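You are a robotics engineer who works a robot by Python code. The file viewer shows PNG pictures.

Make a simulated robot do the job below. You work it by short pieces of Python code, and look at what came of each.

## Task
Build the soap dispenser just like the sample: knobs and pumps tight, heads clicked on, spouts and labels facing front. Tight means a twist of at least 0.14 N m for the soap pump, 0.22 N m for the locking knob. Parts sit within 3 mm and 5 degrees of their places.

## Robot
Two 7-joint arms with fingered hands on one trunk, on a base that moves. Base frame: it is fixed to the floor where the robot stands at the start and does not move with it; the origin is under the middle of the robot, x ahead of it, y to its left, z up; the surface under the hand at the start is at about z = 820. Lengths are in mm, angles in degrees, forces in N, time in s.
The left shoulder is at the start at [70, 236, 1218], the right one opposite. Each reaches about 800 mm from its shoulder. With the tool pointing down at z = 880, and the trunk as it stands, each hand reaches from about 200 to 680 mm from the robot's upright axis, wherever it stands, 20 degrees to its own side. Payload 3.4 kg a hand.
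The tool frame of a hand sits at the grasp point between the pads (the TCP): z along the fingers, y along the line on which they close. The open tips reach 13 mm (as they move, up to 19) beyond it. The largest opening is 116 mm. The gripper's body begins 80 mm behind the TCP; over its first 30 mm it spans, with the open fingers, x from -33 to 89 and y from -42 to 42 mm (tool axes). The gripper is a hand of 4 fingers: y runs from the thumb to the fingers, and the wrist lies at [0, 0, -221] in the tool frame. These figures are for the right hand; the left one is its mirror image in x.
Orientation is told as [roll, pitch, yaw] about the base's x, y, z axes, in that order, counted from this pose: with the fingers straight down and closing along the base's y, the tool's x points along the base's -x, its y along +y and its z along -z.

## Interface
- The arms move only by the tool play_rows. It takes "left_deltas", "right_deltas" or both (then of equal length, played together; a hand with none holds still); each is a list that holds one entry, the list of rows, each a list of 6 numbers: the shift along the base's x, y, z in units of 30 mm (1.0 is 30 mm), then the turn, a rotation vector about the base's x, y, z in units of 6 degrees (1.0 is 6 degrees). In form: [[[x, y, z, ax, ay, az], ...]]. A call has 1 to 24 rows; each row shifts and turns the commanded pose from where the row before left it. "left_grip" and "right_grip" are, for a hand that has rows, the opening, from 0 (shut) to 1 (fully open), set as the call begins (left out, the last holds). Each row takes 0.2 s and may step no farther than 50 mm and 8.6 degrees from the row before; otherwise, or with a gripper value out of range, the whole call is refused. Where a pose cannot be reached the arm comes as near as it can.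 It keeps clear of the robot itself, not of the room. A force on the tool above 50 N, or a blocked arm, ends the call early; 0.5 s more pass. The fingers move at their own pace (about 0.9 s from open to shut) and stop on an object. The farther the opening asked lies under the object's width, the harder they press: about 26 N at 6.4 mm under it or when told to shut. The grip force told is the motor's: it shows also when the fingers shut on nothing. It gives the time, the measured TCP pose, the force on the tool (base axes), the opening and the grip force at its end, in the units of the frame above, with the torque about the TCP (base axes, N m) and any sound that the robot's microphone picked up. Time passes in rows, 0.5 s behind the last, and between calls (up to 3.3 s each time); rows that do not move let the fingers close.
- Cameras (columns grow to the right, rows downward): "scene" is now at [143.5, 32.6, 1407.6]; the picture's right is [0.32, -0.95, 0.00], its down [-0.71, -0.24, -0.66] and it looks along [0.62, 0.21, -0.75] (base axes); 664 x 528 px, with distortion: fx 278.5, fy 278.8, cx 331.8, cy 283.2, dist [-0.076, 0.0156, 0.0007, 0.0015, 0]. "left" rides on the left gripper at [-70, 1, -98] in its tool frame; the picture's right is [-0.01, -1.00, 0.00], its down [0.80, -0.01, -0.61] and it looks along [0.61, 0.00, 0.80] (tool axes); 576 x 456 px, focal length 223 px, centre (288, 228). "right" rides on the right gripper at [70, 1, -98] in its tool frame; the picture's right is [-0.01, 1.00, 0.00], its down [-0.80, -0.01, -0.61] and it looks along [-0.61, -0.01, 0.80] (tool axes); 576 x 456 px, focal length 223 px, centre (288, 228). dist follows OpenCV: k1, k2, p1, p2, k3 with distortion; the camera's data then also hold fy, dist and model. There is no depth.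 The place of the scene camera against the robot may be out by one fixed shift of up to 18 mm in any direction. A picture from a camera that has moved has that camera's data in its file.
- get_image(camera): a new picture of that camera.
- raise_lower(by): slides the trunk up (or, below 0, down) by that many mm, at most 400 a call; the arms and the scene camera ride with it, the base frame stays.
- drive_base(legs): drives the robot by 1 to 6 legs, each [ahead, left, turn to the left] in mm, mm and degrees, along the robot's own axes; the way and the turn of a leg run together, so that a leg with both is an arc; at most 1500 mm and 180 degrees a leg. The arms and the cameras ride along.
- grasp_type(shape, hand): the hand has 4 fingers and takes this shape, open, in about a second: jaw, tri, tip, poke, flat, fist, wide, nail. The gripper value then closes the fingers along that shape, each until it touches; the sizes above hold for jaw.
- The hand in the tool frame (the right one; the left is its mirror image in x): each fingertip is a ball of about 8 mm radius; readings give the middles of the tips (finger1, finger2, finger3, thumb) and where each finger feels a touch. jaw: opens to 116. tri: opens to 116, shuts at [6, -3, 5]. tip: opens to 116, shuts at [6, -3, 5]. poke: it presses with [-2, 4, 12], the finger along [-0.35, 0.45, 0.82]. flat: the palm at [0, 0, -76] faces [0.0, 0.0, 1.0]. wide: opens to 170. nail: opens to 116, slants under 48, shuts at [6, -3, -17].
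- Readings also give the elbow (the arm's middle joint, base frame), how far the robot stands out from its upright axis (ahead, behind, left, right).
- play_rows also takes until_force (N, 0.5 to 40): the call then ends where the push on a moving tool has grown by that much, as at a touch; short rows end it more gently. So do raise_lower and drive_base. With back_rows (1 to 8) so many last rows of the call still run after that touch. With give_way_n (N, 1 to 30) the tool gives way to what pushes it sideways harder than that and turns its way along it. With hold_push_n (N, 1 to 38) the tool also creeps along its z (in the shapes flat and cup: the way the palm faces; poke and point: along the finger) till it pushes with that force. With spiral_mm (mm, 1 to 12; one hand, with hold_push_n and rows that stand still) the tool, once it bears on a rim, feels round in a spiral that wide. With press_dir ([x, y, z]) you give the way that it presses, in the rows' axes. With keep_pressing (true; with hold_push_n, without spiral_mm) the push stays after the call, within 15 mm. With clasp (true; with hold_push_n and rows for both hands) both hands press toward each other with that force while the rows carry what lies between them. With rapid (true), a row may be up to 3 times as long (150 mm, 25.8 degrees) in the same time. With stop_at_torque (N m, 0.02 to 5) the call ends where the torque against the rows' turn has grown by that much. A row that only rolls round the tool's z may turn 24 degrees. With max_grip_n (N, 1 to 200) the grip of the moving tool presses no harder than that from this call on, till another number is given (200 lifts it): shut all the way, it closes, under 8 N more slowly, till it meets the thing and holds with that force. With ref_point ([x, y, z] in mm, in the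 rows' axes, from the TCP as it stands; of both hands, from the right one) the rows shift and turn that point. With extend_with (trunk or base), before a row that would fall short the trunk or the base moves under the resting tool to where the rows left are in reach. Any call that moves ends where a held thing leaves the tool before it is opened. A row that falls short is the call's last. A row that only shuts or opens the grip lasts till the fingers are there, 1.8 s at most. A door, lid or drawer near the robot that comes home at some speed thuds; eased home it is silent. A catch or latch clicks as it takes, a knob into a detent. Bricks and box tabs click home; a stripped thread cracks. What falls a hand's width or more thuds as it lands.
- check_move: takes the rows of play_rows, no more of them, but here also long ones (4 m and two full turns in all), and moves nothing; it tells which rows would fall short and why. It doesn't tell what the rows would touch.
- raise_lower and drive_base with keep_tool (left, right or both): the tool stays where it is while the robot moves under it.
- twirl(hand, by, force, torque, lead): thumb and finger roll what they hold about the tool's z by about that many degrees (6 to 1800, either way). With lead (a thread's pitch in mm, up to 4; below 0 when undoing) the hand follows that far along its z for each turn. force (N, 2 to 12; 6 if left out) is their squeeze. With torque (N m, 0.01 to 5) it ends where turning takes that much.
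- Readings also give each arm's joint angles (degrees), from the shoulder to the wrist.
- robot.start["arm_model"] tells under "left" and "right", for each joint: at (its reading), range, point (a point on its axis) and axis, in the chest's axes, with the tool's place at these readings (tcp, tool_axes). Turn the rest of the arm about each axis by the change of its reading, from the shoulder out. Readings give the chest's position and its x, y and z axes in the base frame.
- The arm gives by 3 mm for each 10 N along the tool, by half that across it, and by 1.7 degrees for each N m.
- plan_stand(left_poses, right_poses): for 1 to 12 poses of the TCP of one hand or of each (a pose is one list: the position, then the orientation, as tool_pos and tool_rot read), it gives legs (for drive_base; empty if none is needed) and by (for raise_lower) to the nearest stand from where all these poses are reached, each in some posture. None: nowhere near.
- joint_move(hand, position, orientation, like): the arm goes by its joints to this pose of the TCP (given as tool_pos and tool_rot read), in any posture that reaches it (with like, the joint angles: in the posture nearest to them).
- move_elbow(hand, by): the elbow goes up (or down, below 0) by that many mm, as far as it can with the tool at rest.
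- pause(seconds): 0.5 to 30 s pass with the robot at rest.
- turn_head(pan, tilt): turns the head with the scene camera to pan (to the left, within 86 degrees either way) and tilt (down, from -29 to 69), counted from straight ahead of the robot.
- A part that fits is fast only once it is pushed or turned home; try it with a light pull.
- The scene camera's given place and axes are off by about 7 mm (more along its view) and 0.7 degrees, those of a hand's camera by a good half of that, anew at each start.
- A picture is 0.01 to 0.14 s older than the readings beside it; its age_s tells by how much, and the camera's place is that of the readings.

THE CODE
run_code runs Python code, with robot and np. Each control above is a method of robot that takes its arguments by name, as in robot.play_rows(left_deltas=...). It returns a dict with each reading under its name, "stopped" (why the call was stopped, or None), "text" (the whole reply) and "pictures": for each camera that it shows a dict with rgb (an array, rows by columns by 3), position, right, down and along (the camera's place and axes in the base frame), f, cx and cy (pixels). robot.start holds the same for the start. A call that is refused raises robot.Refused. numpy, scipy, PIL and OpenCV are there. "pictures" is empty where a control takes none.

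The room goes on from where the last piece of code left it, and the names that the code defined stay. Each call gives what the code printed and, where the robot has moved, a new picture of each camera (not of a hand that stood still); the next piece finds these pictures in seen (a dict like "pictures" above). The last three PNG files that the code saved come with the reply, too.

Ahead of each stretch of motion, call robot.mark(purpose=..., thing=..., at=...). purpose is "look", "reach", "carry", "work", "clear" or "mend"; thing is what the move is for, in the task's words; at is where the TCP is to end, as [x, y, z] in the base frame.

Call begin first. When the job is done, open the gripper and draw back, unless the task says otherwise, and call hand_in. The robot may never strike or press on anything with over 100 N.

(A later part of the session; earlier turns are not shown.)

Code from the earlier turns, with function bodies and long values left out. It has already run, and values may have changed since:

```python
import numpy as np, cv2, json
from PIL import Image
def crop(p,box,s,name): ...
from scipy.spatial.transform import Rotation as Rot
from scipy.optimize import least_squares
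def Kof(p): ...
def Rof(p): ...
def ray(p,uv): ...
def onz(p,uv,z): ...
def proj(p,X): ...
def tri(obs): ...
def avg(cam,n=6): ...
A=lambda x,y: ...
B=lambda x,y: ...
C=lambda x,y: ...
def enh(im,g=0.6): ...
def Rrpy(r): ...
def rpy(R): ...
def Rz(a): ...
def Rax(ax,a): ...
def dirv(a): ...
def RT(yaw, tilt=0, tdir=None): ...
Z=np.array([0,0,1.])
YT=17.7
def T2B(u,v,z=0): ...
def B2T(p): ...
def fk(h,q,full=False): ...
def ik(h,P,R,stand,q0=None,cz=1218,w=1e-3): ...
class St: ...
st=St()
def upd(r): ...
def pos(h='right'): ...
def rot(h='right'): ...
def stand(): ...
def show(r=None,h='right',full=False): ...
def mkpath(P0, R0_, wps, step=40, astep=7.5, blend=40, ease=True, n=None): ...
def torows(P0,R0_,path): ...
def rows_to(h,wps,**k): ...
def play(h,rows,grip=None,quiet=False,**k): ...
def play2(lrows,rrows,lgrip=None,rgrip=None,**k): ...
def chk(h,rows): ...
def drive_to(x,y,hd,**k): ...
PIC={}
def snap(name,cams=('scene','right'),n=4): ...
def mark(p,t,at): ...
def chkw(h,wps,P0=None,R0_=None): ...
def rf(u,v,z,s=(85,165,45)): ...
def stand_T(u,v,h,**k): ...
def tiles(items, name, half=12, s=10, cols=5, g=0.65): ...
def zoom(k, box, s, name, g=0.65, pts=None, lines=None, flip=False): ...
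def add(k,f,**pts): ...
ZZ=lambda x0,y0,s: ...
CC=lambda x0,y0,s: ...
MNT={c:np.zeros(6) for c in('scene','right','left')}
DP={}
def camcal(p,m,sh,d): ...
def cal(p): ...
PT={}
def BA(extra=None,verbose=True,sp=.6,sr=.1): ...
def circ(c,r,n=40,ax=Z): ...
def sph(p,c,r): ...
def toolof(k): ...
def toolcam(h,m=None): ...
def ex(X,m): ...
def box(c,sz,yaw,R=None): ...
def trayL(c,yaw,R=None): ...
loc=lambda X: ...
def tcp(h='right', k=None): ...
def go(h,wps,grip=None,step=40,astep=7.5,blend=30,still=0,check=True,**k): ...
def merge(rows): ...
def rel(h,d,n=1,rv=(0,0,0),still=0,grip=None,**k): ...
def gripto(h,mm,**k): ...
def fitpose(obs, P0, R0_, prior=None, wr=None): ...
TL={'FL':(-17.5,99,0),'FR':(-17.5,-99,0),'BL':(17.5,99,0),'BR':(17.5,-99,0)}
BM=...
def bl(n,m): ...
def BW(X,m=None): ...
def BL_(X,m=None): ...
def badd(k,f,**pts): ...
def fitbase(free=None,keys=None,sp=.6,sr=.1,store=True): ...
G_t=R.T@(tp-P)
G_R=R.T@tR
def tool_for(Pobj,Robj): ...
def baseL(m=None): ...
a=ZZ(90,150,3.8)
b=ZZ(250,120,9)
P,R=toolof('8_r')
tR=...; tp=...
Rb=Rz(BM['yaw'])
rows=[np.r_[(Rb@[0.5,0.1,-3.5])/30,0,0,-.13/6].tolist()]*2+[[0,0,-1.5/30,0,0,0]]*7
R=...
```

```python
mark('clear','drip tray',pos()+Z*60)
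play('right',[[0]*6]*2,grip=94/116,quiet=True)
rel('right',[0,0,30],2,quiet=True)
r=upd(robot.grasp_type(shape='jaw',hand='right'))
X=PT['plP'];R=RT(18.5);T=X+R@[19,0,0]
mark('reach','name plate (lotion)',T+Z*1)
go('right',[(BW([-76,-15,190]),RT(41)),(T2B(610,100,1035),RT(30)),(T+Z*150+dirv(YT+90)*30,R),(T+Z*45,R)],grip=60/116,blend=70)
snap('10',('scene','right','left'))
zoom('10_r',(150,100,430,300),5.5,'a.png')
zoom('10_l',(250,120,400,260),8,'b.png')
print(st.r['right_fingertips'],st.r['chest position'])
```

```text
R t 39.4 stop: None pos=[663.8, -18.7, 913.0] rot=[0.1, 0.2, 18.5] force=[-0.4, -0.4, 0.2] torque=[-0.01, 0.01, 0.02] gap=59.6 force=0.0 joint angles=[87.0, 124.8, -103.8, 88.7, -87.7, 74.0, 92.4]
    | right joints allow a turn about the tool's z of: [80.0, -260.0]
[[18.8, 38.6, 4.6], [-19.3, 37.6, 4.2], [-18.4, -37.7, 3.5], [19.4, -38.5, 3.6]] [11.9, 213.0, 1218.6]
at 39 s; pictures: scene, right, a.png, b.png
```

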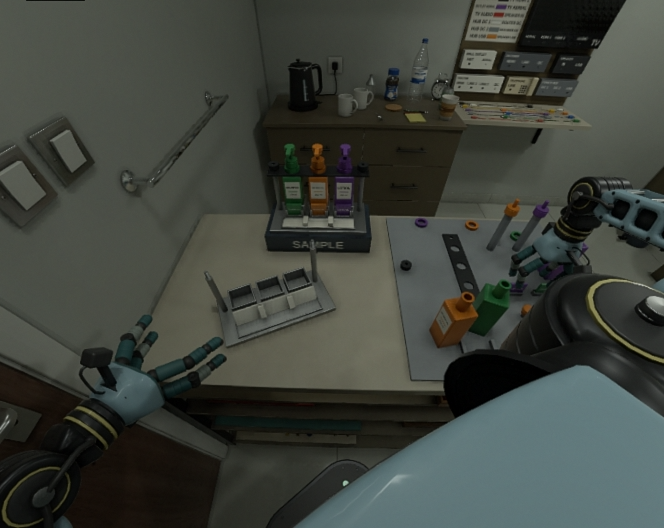

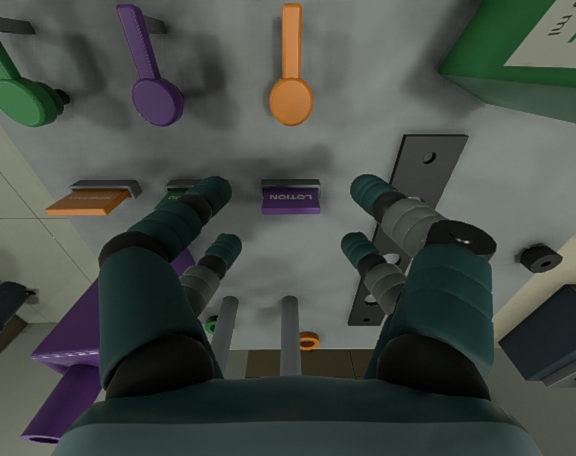

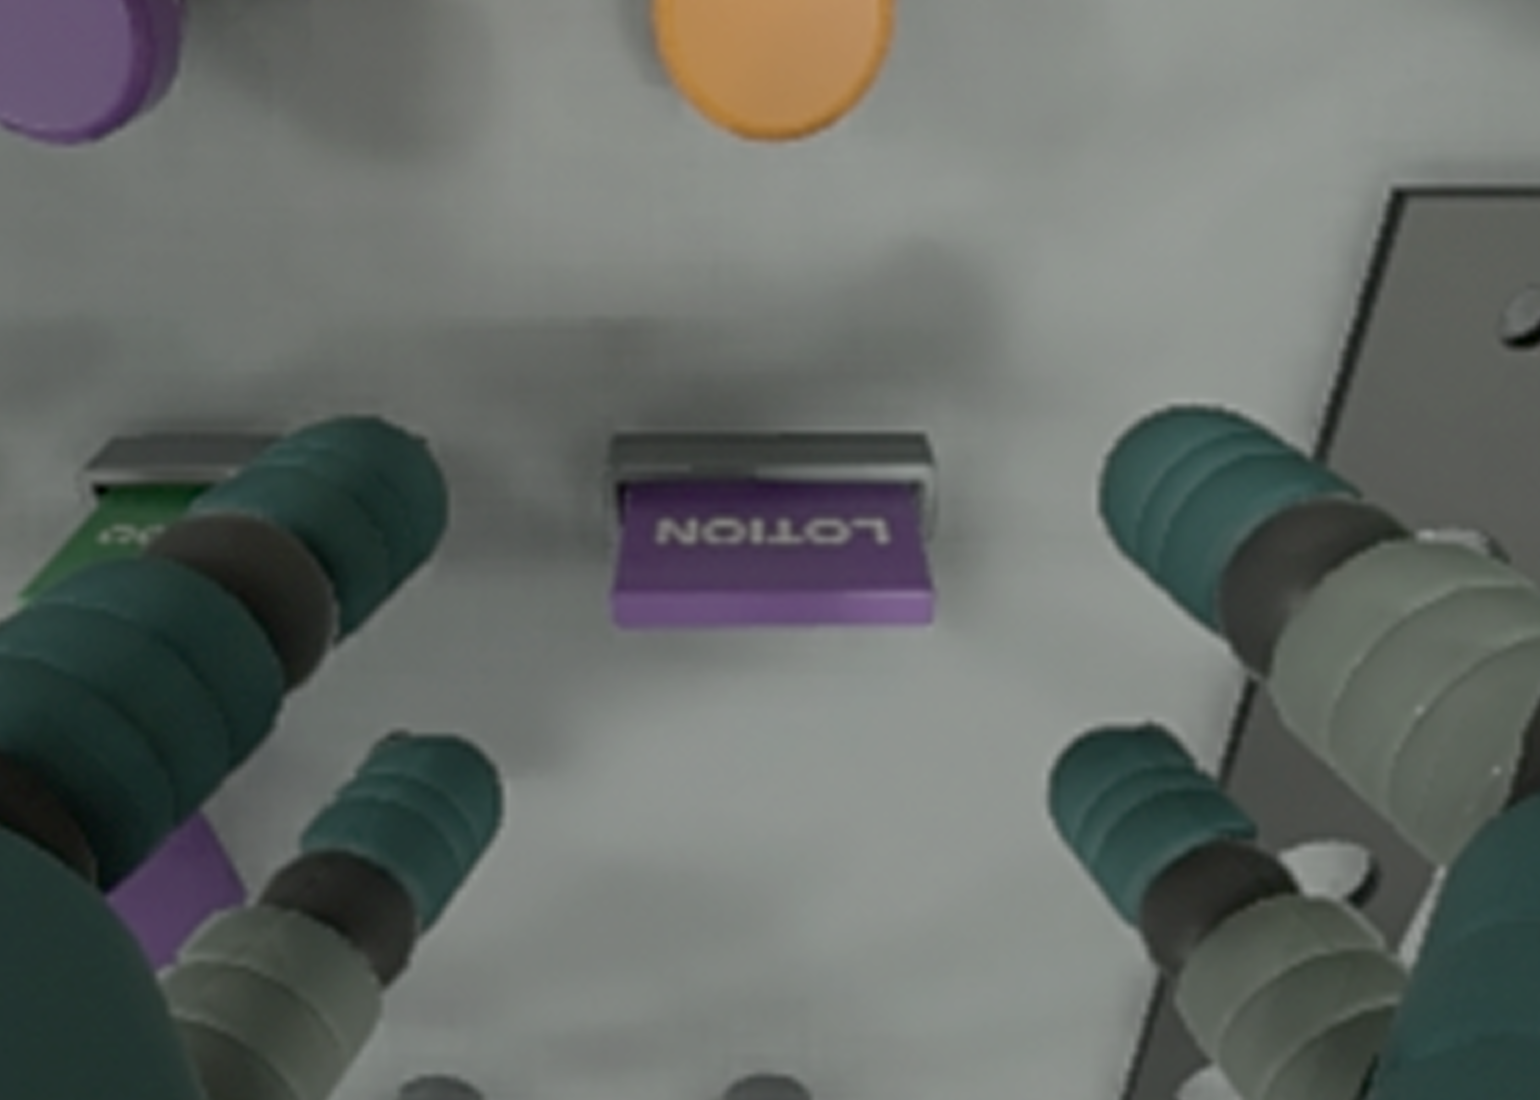

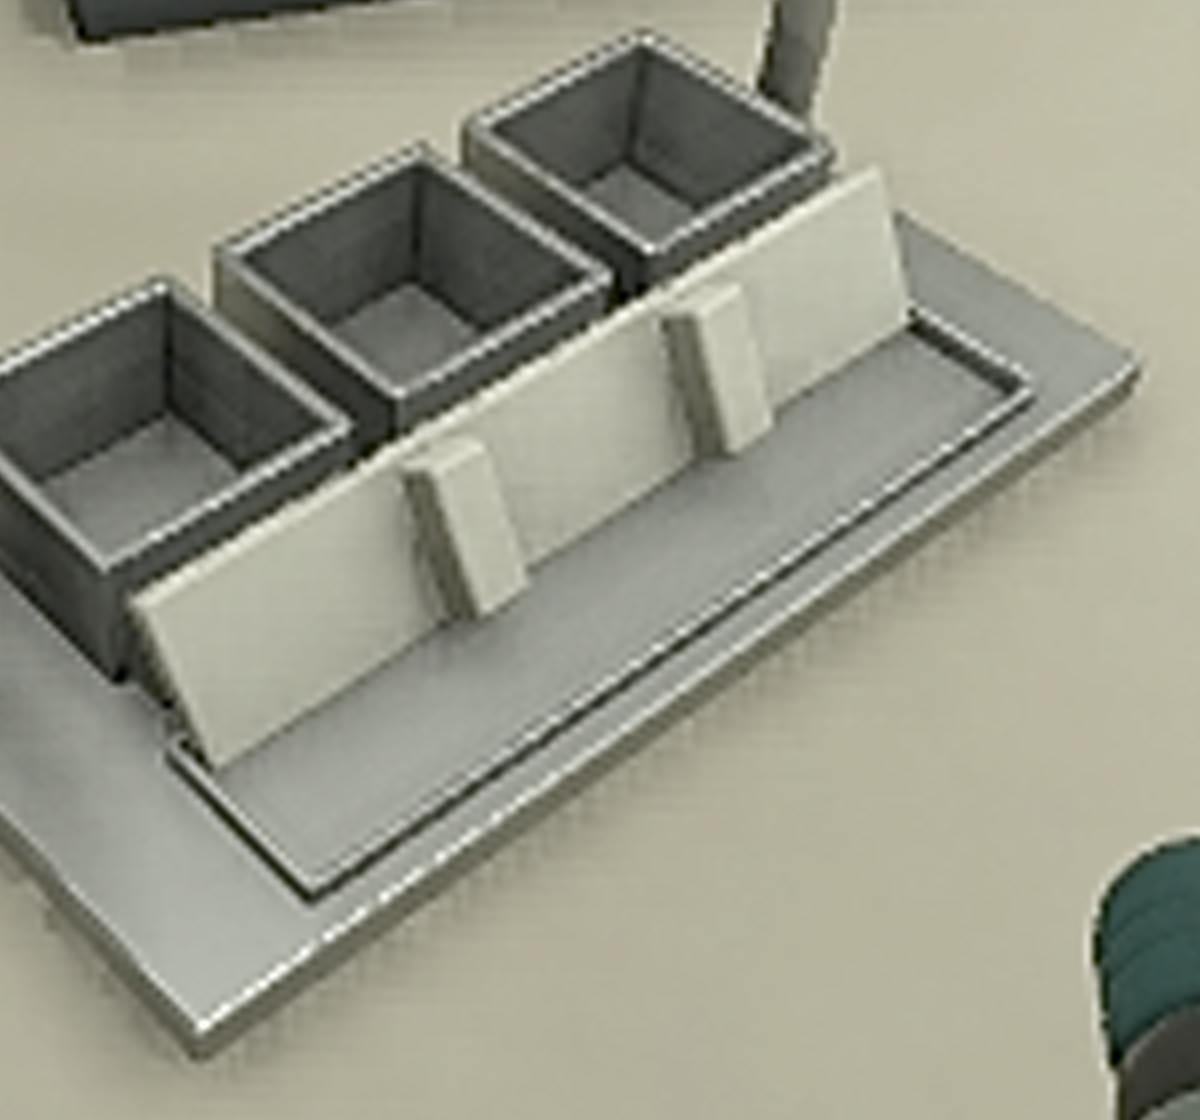

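```python
import glob
fs=sorted(glob.glob('pics/*_right.json'));print(fs[-14:])
for f in fs[-12:]:
    j=json.load(open(f));print(f,{k:j[k] for k in j if k in('position','time','t','age_s')})
o=Image.new('RGB',(1500,800))
for i,f in enumerate(fs[-11:-5]):
    o.paste(Image.fromarray(enh(np.array(Image.open(f.replace('json','png')).convert('RGB')))).resize((500,396)),((i%3)*500,(i//3)*400))
o.save('a.png')
print(open('now.json').read()[:600])
```

```text
['pics/138_right.json', 'pics/139_right.json', 'pics/140_right.json', 'pics/141_right.json', 'pics/142_right.json', 'pics/143_right.json', 'pics/148_right.json', 'pics/152_right.json', 'pics/156_right.json', 'pics/163_right.json', 'pics/164_right.json', 'pics/165_right.json', 'pics/166_right.json', 'pics/171_right.json']
pics/140_right.json {'position': [376.5, 490.4, 965.2], 'age_s': 0.101}
pics/141_right.json {'position': [376.5, 490.4, 965.2], 'age_s': 0.101}
pics/142_right.json {'position': [376.5, 490.4, 965.2], 'age_s': 0.101}
pics/143_right.json {'position': [376.5, 490.4, 965.2], 'age_s': 0.101}
pics/148_right.json {'position': [376.5, 490.4, 965.2], 'age_s': 0.101}
pics/152_right.json {'position': [376.5, 490.4, 965.2], 'age_s': 0.101}
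pics/156_right.json {'position': [377.6, 490.4, 994.4], 'age_s': 0.098}
pics/163_right.json {'position': [595.9, -39.3, 1011.8], 'age_s': 0.085}
pics/164_right.json {'position': [595.9, -39.3, 1011.8], 'age_s': 0.085}
pics/165_right.json {'position': [595.9, -39.3, 1011.8], 'age_s': 0.085}
pics/166_right.json {'position': [595.9, -39.3, 1011.8], 'age_s': 0.085}
pics/171_right.json {'position': [595.9, -39.3, 1011.8], 'age_s': 0.085}
{"scene": "pics/171_scene", "right": "pics/171_right", "left": "pics/171_left"}
at 39 s; pictures: a.png
```

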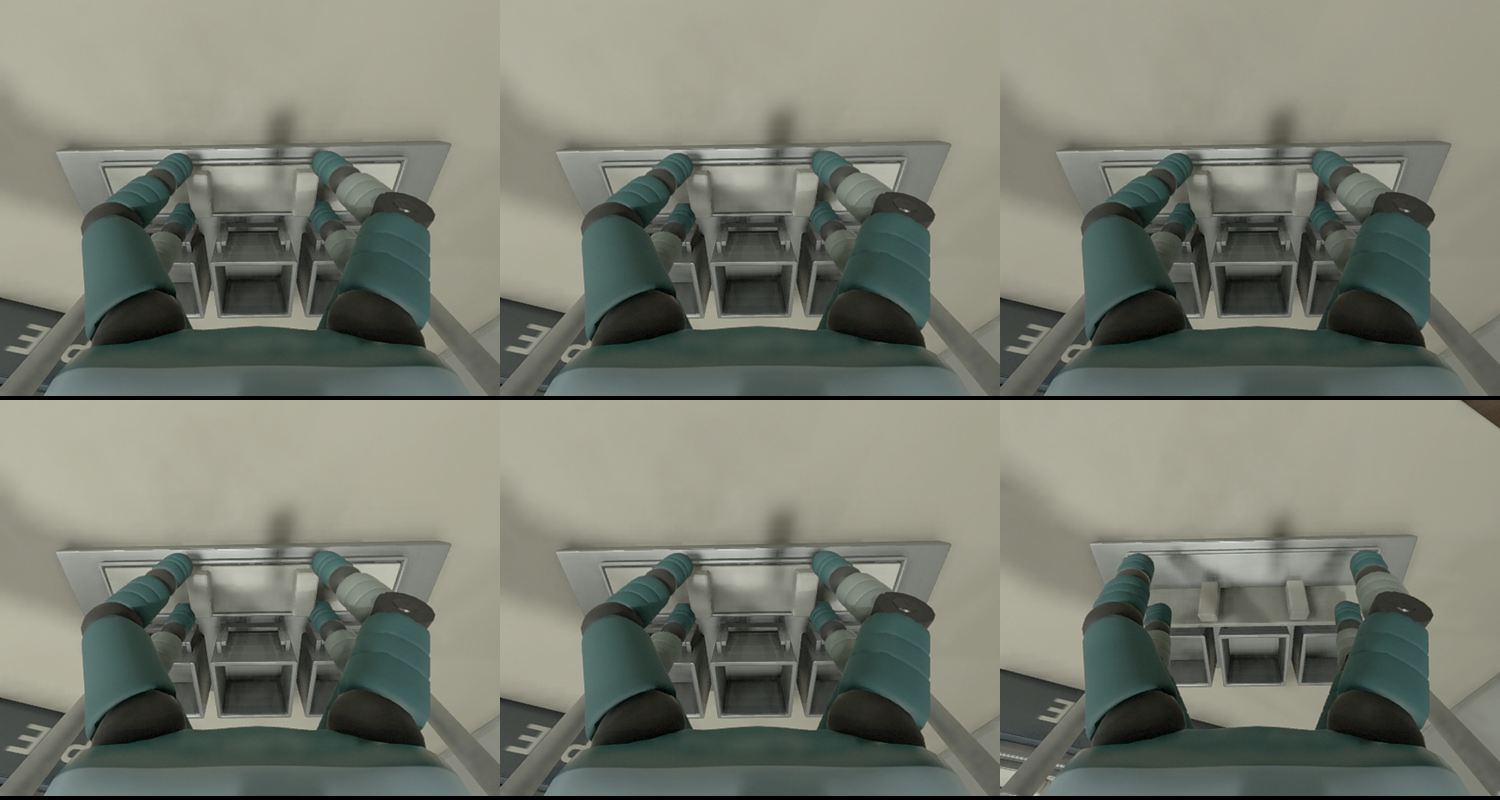

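```python
def loadpic(f,cam,name):
    j=json.load(open(f+'.json'));p={k:(np.array(v) if isinstance(v,list) else v) for k,v in j.items()};p['rgb']=np.array(Image.open(f+'.png').convert('RGB'));p['cam']=cam;p['state']=dict(st.r);PIC[name]=p;return p
p=loadpic('pics/156_right','right','9b_r');print(p.keys())
DP['10_l']=DP['7_l'];DP['10_s']=DP['7_s']
zoom('9b_r',(90,150,490,340),3.8,'a.png',lines=baseL())
b=ZZ(250,120,8)
Rb=Rz(BM['yaw'])
tp,tR=fitpose([('10_l',TL['FL'],b(220,768)),('10_l',TL['FR'],b(913,318)),('10_l',TL['BL'],b(141,609)),('10_l',TL['BR'],b(880,168))],BW([-48,0,18]),Rb@Rax([0,1,0],-63))
print(BL_(tp),Rot.from_matrix(Rb.T@tR).as_euler('xyz',degrees=True))
def trayL(c,yaw,R=None):
    R=Rz(yaw) if R is None else R
    return box(c-R@Z*2,(35,198,4),0,R)+box(c+R@[0,35,5],(31,12.5,10),0,R)+box(c+R@[0,-35,5],(31,12.5,10),0,R)
zoom('10_l',(250,120,400,260),8,'b.png',lines=baseL()+trayL(tp,0,tR))
```

```text
dict_keys(['position', 'right', 'down', 'along', 'f', 'cx', 'cy', 'age_s', 'rgb', 'cam', 'state'])
res [-0.2  0.   0.2  0.1  0.2  0.  -0.2 -0.1]
[-46.15  -6.25   8.25] [ -4.29 -55.64   1.86]
at 39 s; pictures: a.png, b.png
```

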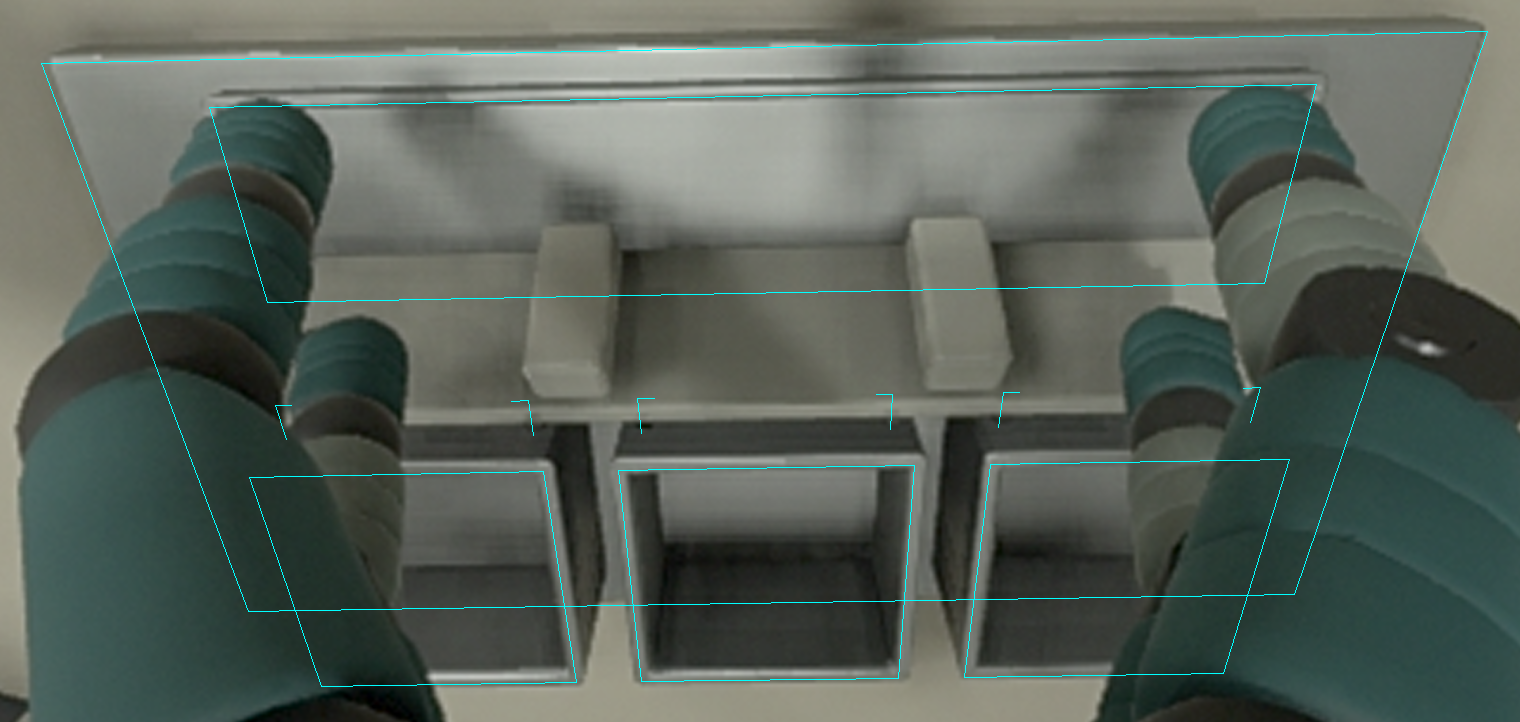

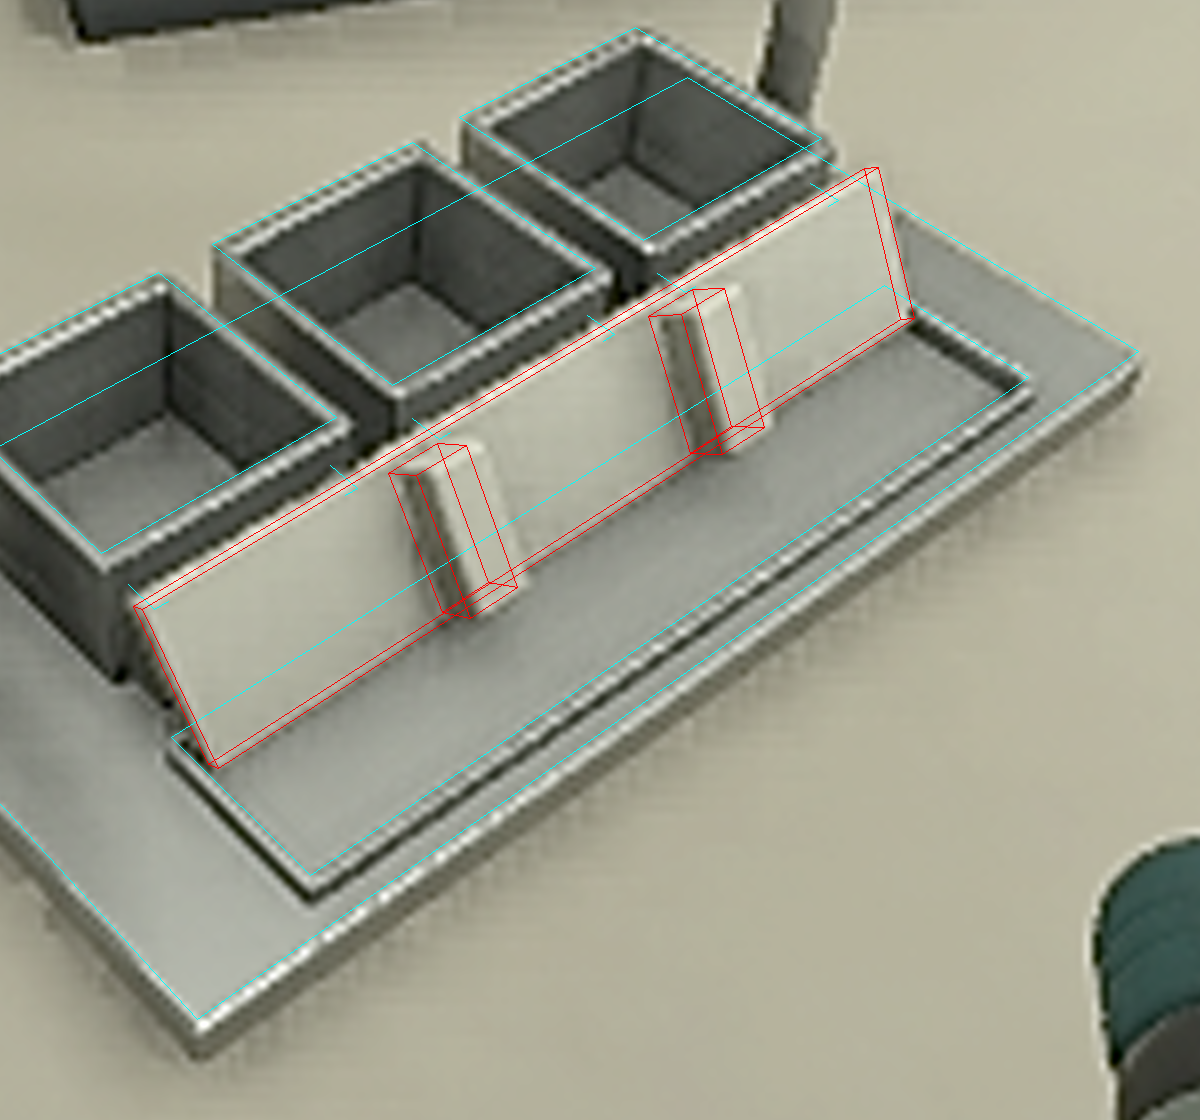

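```python
def track(k,ref,X,half=7,search=6,nrm=Z):
    # find world point X in picture k from its look in picture ref (plane-induced warp)
    c,c0=cal(k),cal(ref);u=proj(c,X);g=np.mgrid[-half:half+1,-half:half+1][::-1].reshape(2,-1).T+u
    d=ray(c,g);W=c['position']+d*(((X-c['position'])@nrm)/(d@nrm))[:,None];q=proj(c0,W).astype(np.float32)
    gr=lambda p:cv2.GaussianBlur(np.sqrt(p['rgb'].astype(np.float32).mean(2)),(0,0),.6)
    T=cv2.remap(gr(c0),q[:,0].reshape(2*half+1,-1),q[:,1].reshape(2*half+1,-1),cv2.INTER_CUBIC);I=gr(c)
    n=2*(half+search)+1;S=cv2.getRectSubPix(I,(n,n),tuple(map(float,u)));m=cv2.matchTemplate(S,T,cv2.TM_CCOEFF_NORMED)
    j,i=np.unravel_index(m.argmax(),m.shape);o=np.array([i-search,j-search],float)
    best=(m.max(),o)
    for stp in(.5,.25,.12):
        o=best[1]
        for dx in(-1,0,1):
            for dy in(-1,0,1):
                oo=o+[dx*stp,dy*stp];v=cv2.matchTemplate(cv2.getRectSubPix(I,(2*half+1,)*2,tuple(map(float,u+oo))),T,cv2.TM_CCOEFF_NORMED)[0,0]
                if v>best[0]: best=(v,oo)
    return u+best[1],best[0]
def setdp(k,Xs,uv,sp=.8,sr=.15,s=.35):
    def f(d): return np.r_[((proj(camcal(PIC[k],MNT[PIC[k]['cam']],MNT['shift'],d),Xs).reshape(-1,2)-uv)/s).ravel(),d/[sp,sp,sp,sr,sr,sr]]
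    r=least_squares(f,np.zeros(6),loss='soft_l1',f_scale=2);DP[k]=r.x;print('reg',k,len(Xs),'pts',r.x,'rms',(np.sqrt((r.fun[:-6]**2).mean())*s).round(2))
def reg(k,ref='7_l',names=('base_FL','base_FR','base_BL','rec_FL','rec_FR','pk_G_BR','pk_O_BR','pk_P_BR','pk_G_FL','pk_O_FL','pk_P_FL','post_L_foot','post_L_sh'),thr=.88,**kw):
    Xs=[];uv=[];DP.pop(k,None)
    for n in names:
        X=BW(bl(n,BM));u=proj(cal(k),X)
        if not(14<u[0]<PIC[k]['rgb'].shape[1]-14 and 14<u[1]<PIC[k]['rgb'].shape[0]-14): continue
        u,s=track(k,ref,X)
        if s>thr: Xs.append(X);uv.append(u)
    if len(Xs)>=2: setdp(k,np.array(Xs),np.array(uv),**kw)
    else: print('reg failed',k)
def regm(k,f,**pts): setdp(k,BW([bl(n,BM) for n in pts]),np.array([f(*u) for u in pts.values()]))
reg('10_l')
a=ZZ(90,150,3.8)
badd('9b_r',a,base_FR=(47,62),base_FL=(1487,30),rec_FR=(213,102),rec_FL=(1322,79),pk_O_FR=(621,462),pk_O_FL=(918,459),pk_O_BR=(645,678),pk_O_BL=(903,675),pk_P_FL=(550,463),pk_P_BL=(580,677),pk_G_FR=(990,458),pk_G_BR=(966,670))
fitbase();reg('10_l');Rb=Rz(BM['yaw'])
rib=lambda s,b,n=10:(s*15.5,b*35,n)
tp,tR=fitpose([('10_l',TL['FL'],b(220,768)),('10_l',TL['FR'],b(913,318)),('10_l',TL['BL'],b(141,609)),('10_l',TL['BR'],b(880,168)),('9b_r',rib(-1,-1),a(576,227)),('9b_r',rib(-1,1),a(947,221)),('9b_r',rib(1,-1),a(565,366)),('9b_r',rib(1,1),a(967,358)),('9b_r',(-17.5,0,0),a(765,248))],BW([-48,0,18]),Rb@Rax([0,1,0],-63))
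print(BL_(tp),Rot.from_matrix(Rb.T@tR).as_euler('xyz',degrees=True))
zoom('9b_r',(90,150,490,340),3.8,'a.png',lines=baseL()+trayL(tp,0,tR))
zoom('10_l',(250,120,400,260),7,'b.png',lines=baseL()+trayL(tp,0,tR))
```

```text
reg 10_l 9 pts [ 0.96 -0.22 -0.57 -0.03 -0.05  0.05] rms 0.1
{'x': 468.43, 'y': 572.51, 'z': 832.88, 'yaw': 42.6, 'af': -98.92, 'ab': 37.81, 'W': 132.85, 'r0': -91.54, 'r1': -51.48, 'rl': 101.29, 'rh': 4.92, 'pit': 69.38, 'ha': 28.16, 'hb': 27.77, 'ph': 31.46, 'pb': 117.27, 'pt': 138.88, 'ps': 119.21, 'la': -38.53, 'lb': 21.09, 'lh': 23.2, 'cb': 24.25, 'ca': -30.61}
0_l 0.37 [-0.66  0.47  0.28  0.09  0.2   0.02] []
2_l 0.79 [-0.17  0.37  0.97  0.29  0.02  0.01] [('base_FR', [0.1, -1.0]), ('post_R_foot', [1.0, 1.3])]
7_l 0.38 [-0.43 -0.42 -1.37 -0.11  0.08 -0.03] [('pk_G_BL', [-1.3, -0.9])]
7_r 0.28 [ 0.52  0.05 -0.74 -0.04 -0.06  0.01] []
7_s 0.37 [-0.16  0.21  0.12  0.06  0.06  0.04] []
8_r 0.29 [ 0.29 -0.77 -0.1  -0.03 -0.01 -0.  ] []
9b_r 0.37 [ 0.62 -0.01  0.52  0.01 -0.04  0.  ] []
reg 10_l 9 pts [ 0.8  -0.13 -0.74 -0.03 -0.03  0.04] rms 0.11
res [-0.7  1.1 -0.4  0.8  0.6  0.3  0.7  0.1  1.   0.  -0.6 -0.2 -1.1  0.4  1.   0.6 -0.8 -0.1]
[-50.68  -0.55  17.21] [ -0.56 -60.45   0.34]
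at 39 s; pictures: a.png, b.png
```

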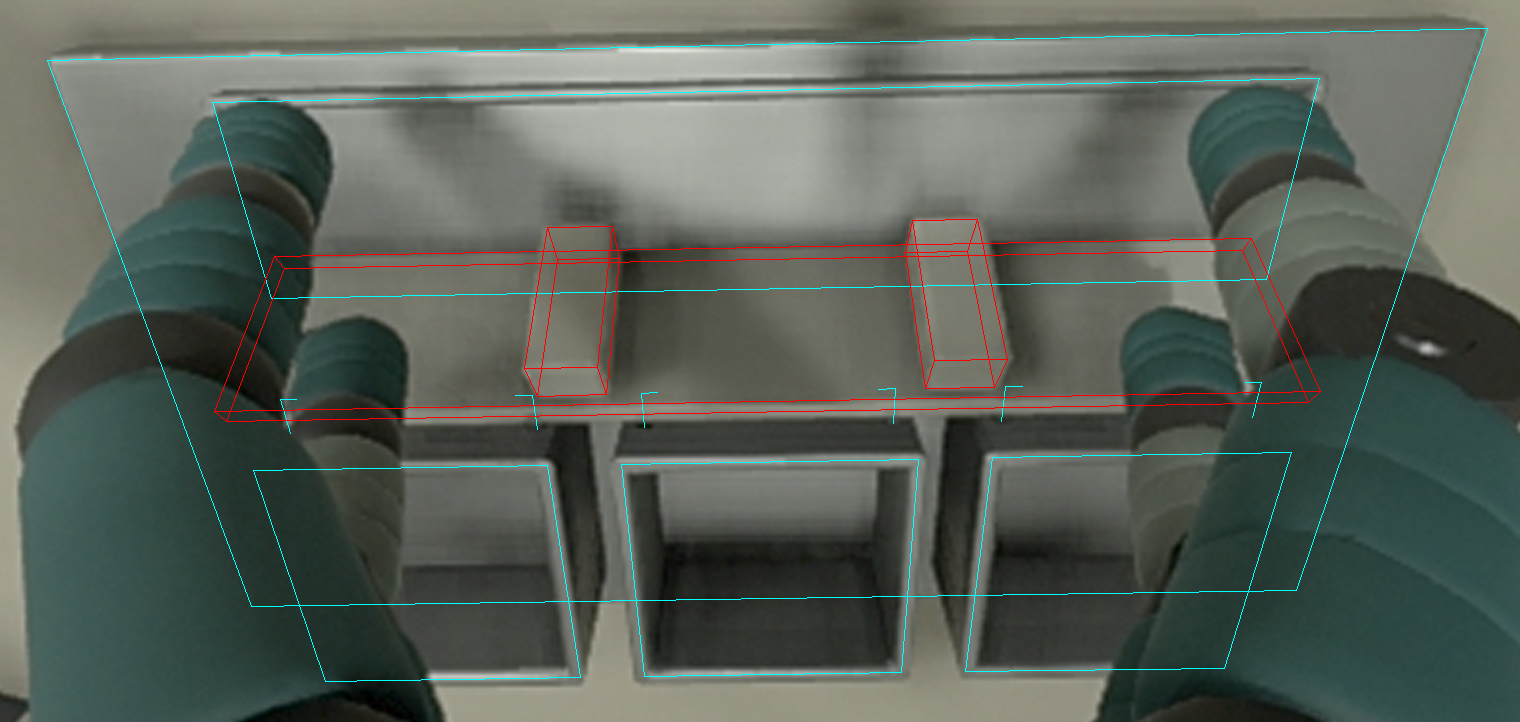

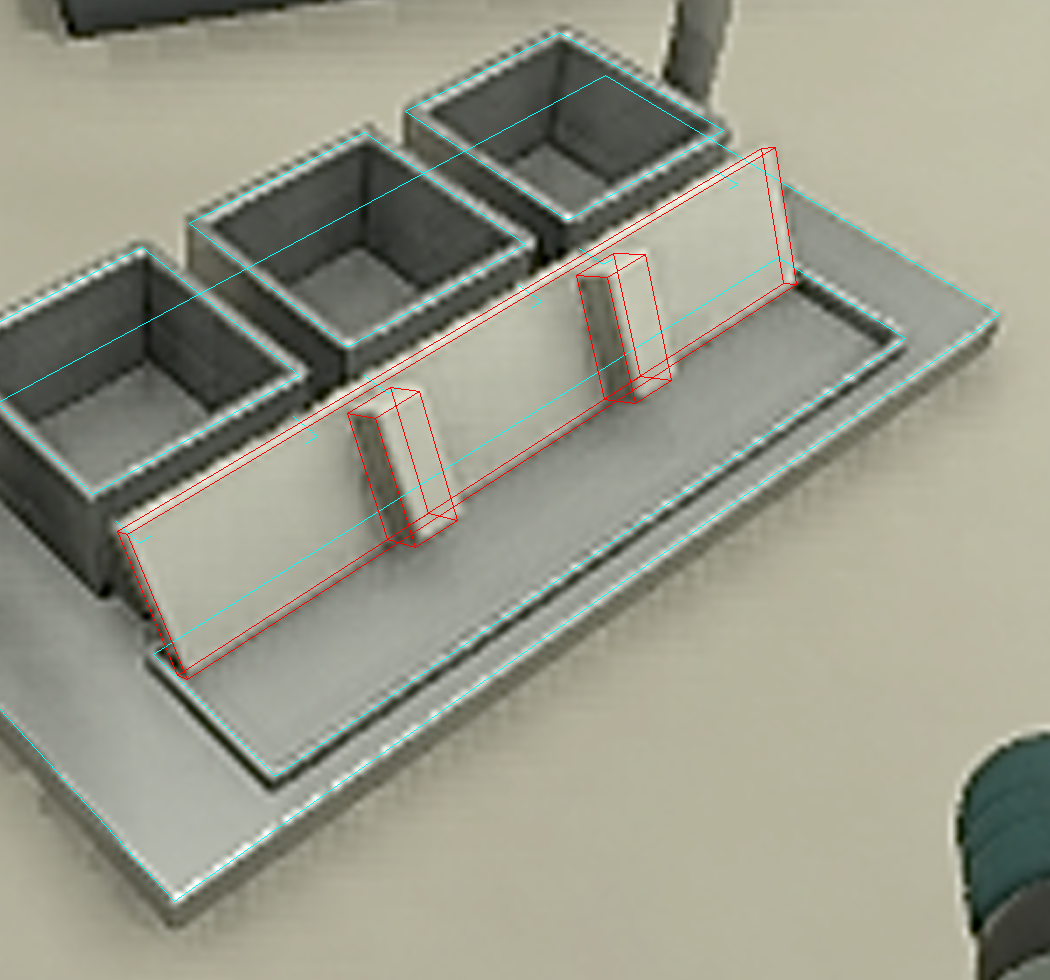

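```python
pin=tp+tR@[0,0,8.0];RP=np.array([-19,0,4.6])
def byp(X,R,off=RP): return (np.array(X)-R@off,R)
R=RT(BM['yaw'],8)
mark('mend','drip tray',byp(pin,R)[0])
go('right',[(pos()+Z*115+dirv(YT+90)*25,RT(20)),(T2B(610,100,1035),RT(30)),byp(pin+Z*165-Rb[:,1]*15-Rb[:,0]*10,R),byp(pin+Z*14,R)],grip=100/116,blend=60)
snap('11',('right','left'));reg('11_l')
P,Rr=toolof('11_r');print(BL_(P+Rr@RP),BL_(pin),st.r['right_fingertips'])
zoom('11_r',(90,150,490,340),3.8,'a.png',lines=baseL()+trayL(tp,0,tR))
```

```text
R t 44.4 stop: None pos=[411.0, 519.5, 872.4] rot=[-0.2, -8.0, 42.7] force=[-0.3, 0.3, -0.8] torque=[0.01, -0.03, -0.01] gap=98.3 force=0.0 joint angles=[71.4, 45.5, -90.2, 104.5, -114.2, 78.5, 166.8]
    | right joints allow a turn about the tool's z of: [10.0, -340.0]
reg 11_l 8 pts [ 0.16 -0.14 -1.29 -0.09  0.09 -0.03] rms 0.23
[-57.22  -0.86  38.02] [-57.64  -0.52  21.15] [[19.4, 57.3, 6.0], [-19.3, 57.5, 3.5], [-18.7, -58.4, 4.8], [18.5, -58.4, 3.5]]
at 44 s; pictures: scene, right, a.png
```

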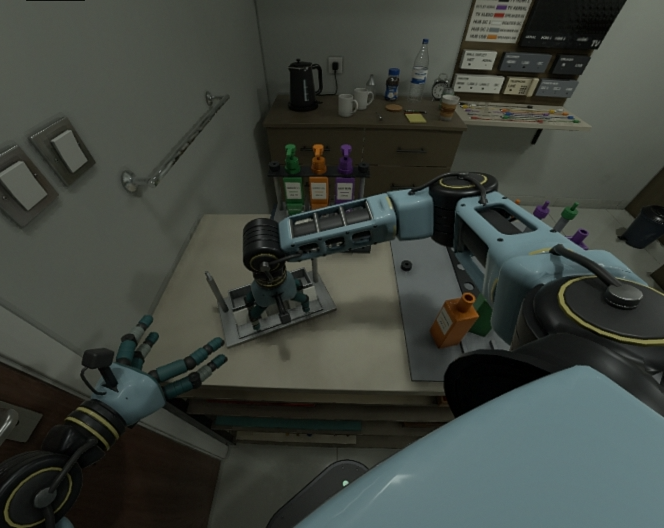

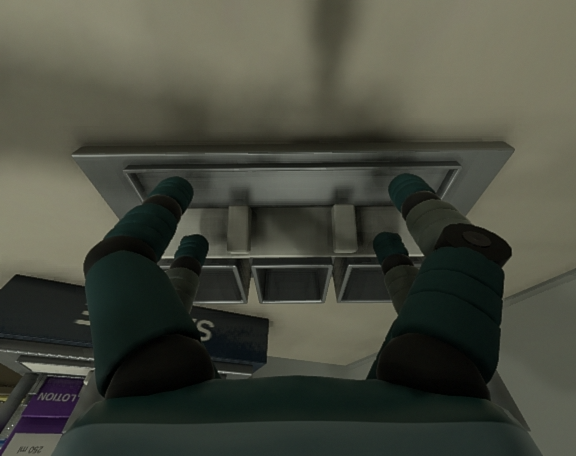

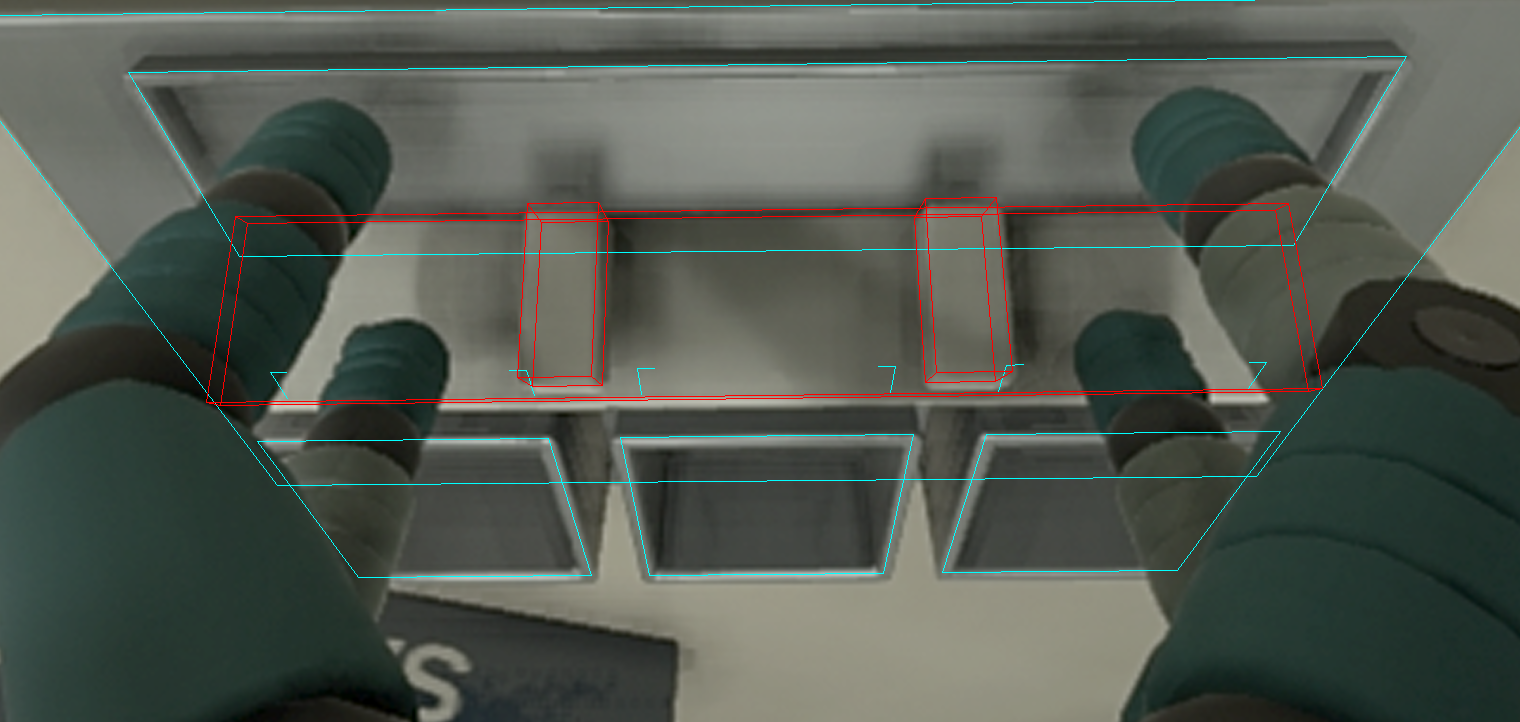

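```python
r=rel('right',Rb@[-0.4,0.2,-15.8],4,until_force=2)
r=gripto('right',72,max_grip_n=10);print(r['right_fingertips'])
snap('12',('right','left'));reg('12_l')
P,Rr=toolof('12_r');print(BL_(P+Rr@RP))
zoom('12_r',(90,150,490,340),3.8,'a.png',lines=trayL(tp,0,tR))
zoom('12_l',(250,120,400,260),7,'b.png')
```

```text
R t 45.8 stop: None pos=[411.6, 520.3, 856.4] rot=[-0.3, -8.0, 42.7] force=[0.0, 0.6, 0.3] torque=[0.02, 0.03, 0.0] gap=98.3 force=0.1 joint angles=[69.7, 44.7, -91.0, 102.9, -115.8, 76.7, 166.8]
    | right joints allow a turn about the tool's z of: [10.0, -340.0]
R t 47.1 stop: None pos=[411.5, 520.5, 856.3] rot=[-0.2, -8.0, 42.7] force=[-0.4, 0.7, -1.2] torque=[0.03, 0.03, 0.01] gap=73.6 force=0.1 joint angles=[69.7, 44.7, -91.0, 102.9, -115.8, 76.7, 166.8]
    | left_mean force: [0.13, 0.15, 0.02]
    | right_mean force: [-0.44, -0.1, -0.15]
    | right_touch: [-, [-18.5, 42.0, 3.8], [-19.3, -41.5, 3.7], -]
    | right joints allow a turn about the tool's z of: [10.0, -340.0]
[[19.1, 41.3, 5.2], [-18.7, 47.7, 4.5], [-18.6, -48.9, 4.1], [18.5, -42.5, 5.8]]
reg 12_l 8 pts [ 0.24 -0.07 -1.51 -0.08  0.07 -0.01] rms 0.22
[-58.71   0.45  20.95]
at 47 s; pictures: scene, right, a.png, b.png
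```

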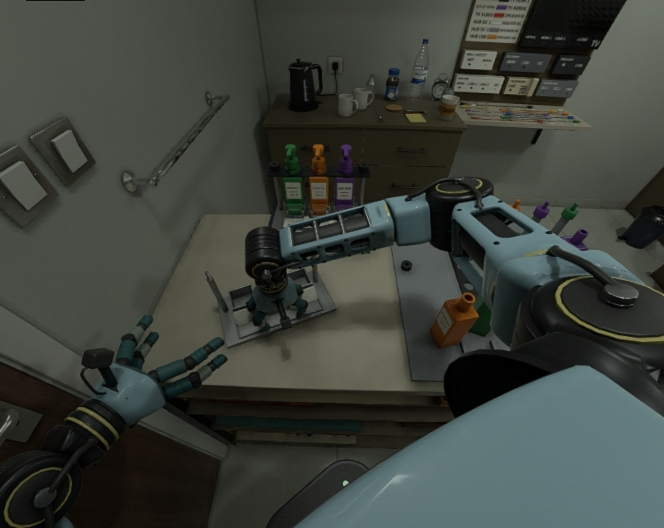

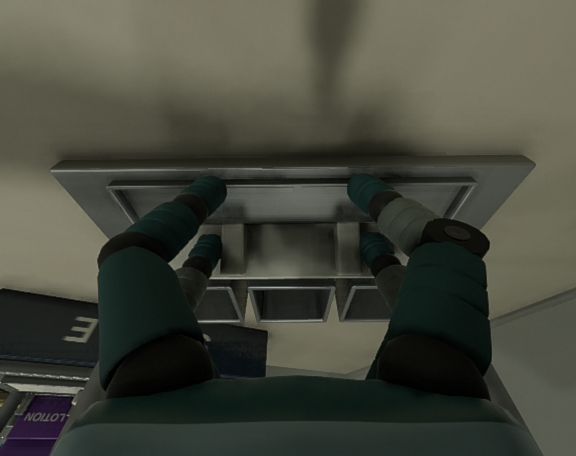

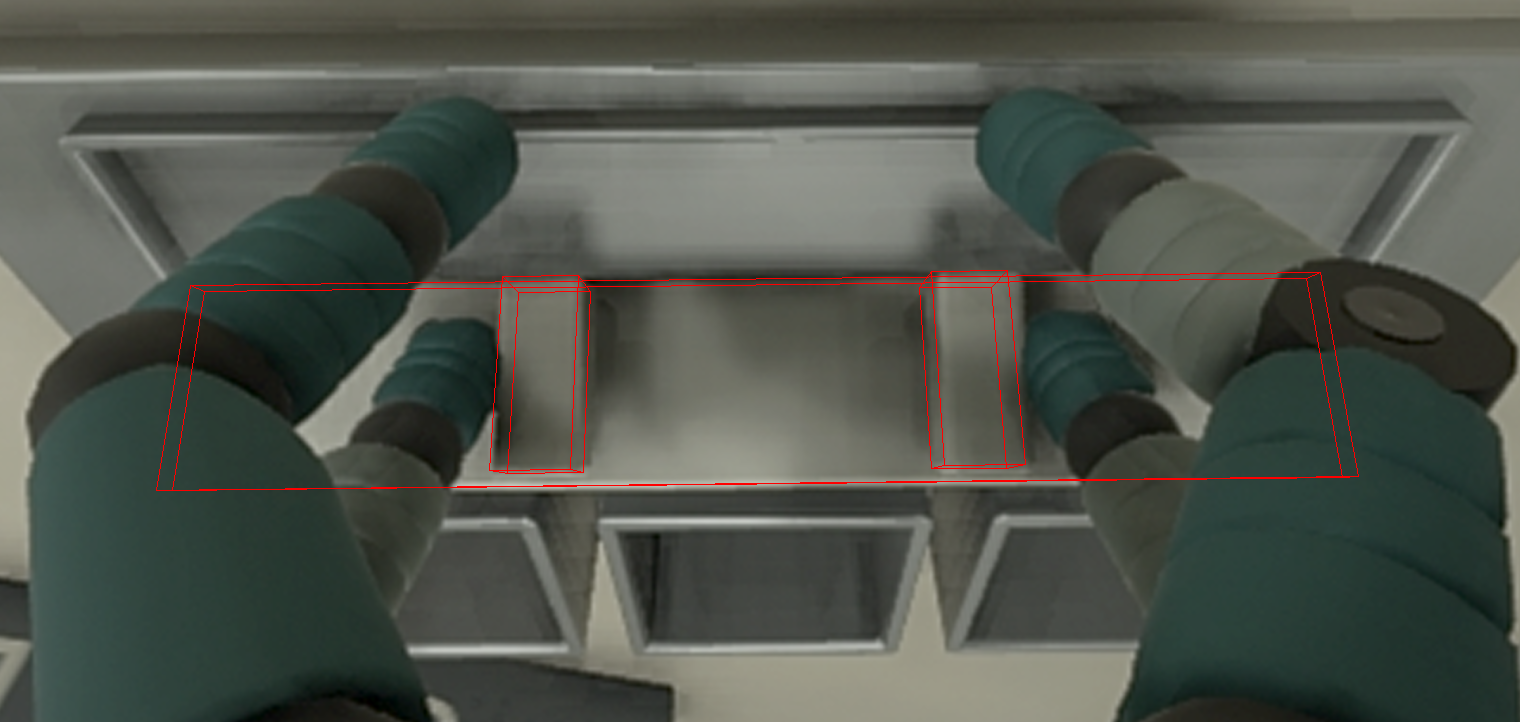

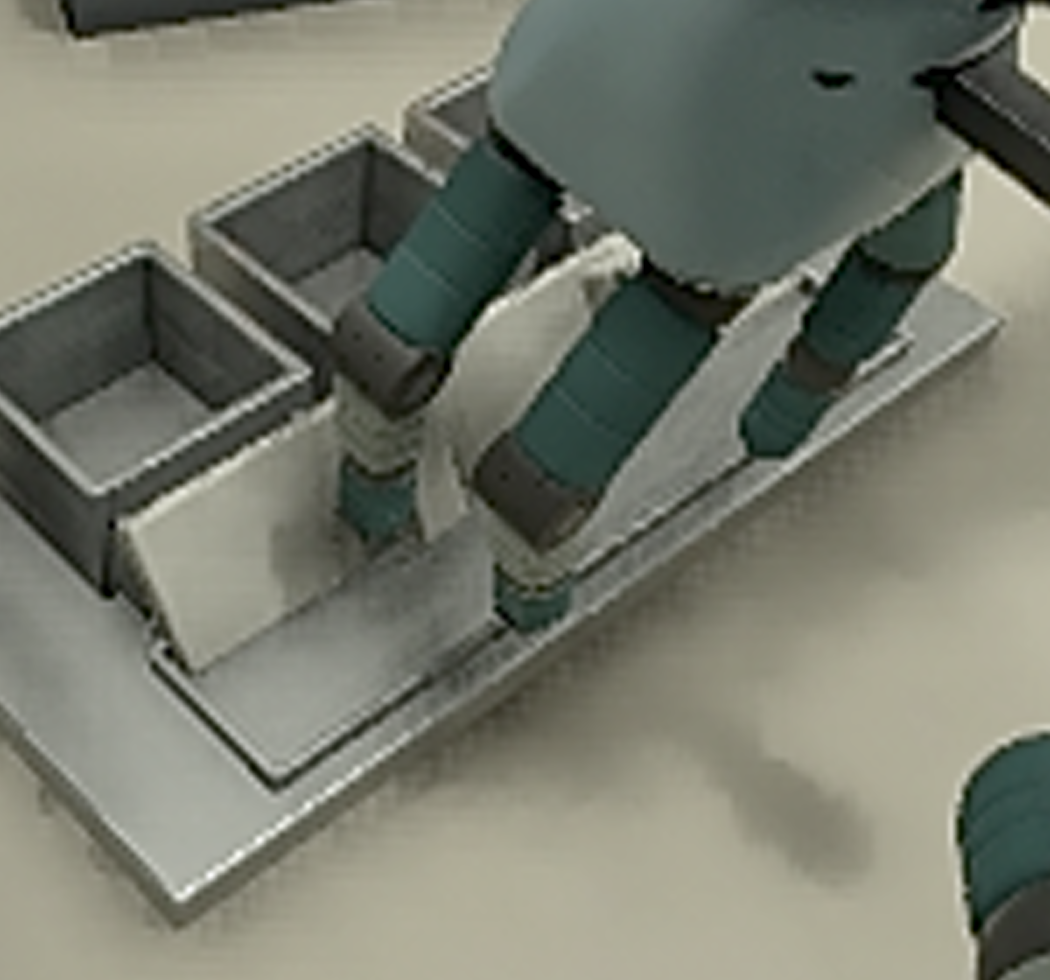

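```python
P,R=tcp();p0=P+R@RP
path=[byp(BW([-64,0,27]),RT(BM['yaw'],6)),byp(BW([-72,0,30]),RT(BM['yaw'],-8)),byp(BW([-75,0,29]),RT(BM['yaw'],-27))]
go('right',path,step=8,astep=4.5,blend=4)
snap('13',('right','left'));reg('13_l')
P,Rr=toolof('13_r');print(BL_(P+Rr@RP))
zoom('13_r',(90,130,490,340),3.8,'a.png',lines=baseL())
zoom('13_l',(250,120,400,260),8,'b.png')
```

```text
R t 49.9 stop: None pos=[402.7, 510.7, 874.3] rot=[0.0, 27.1, 42.4] force=[-0.9, -0.2, -1.0] torque=[0.0, 0.01, -0.03] gap=75.0 force=0.0 joint angles=[69.8, 31.6, -84.1, 68.4, -83.1, 96.0, 141.5]
    | right_touch: [-, [-19.2, 41.9, 5.3], [-18.9, -41.6, 5.0], -]
    | right joints allow a turn about the tool's z of: [30.0, -310.0]
reg 13_l 7 pts [ 0.42 -0.17 -1.54 -0.04  0.08 -0.01] rms 0.17
[-77.18  -0.29  29.16]
at 50 s; pictures: scene, right, a.png, b.png
```

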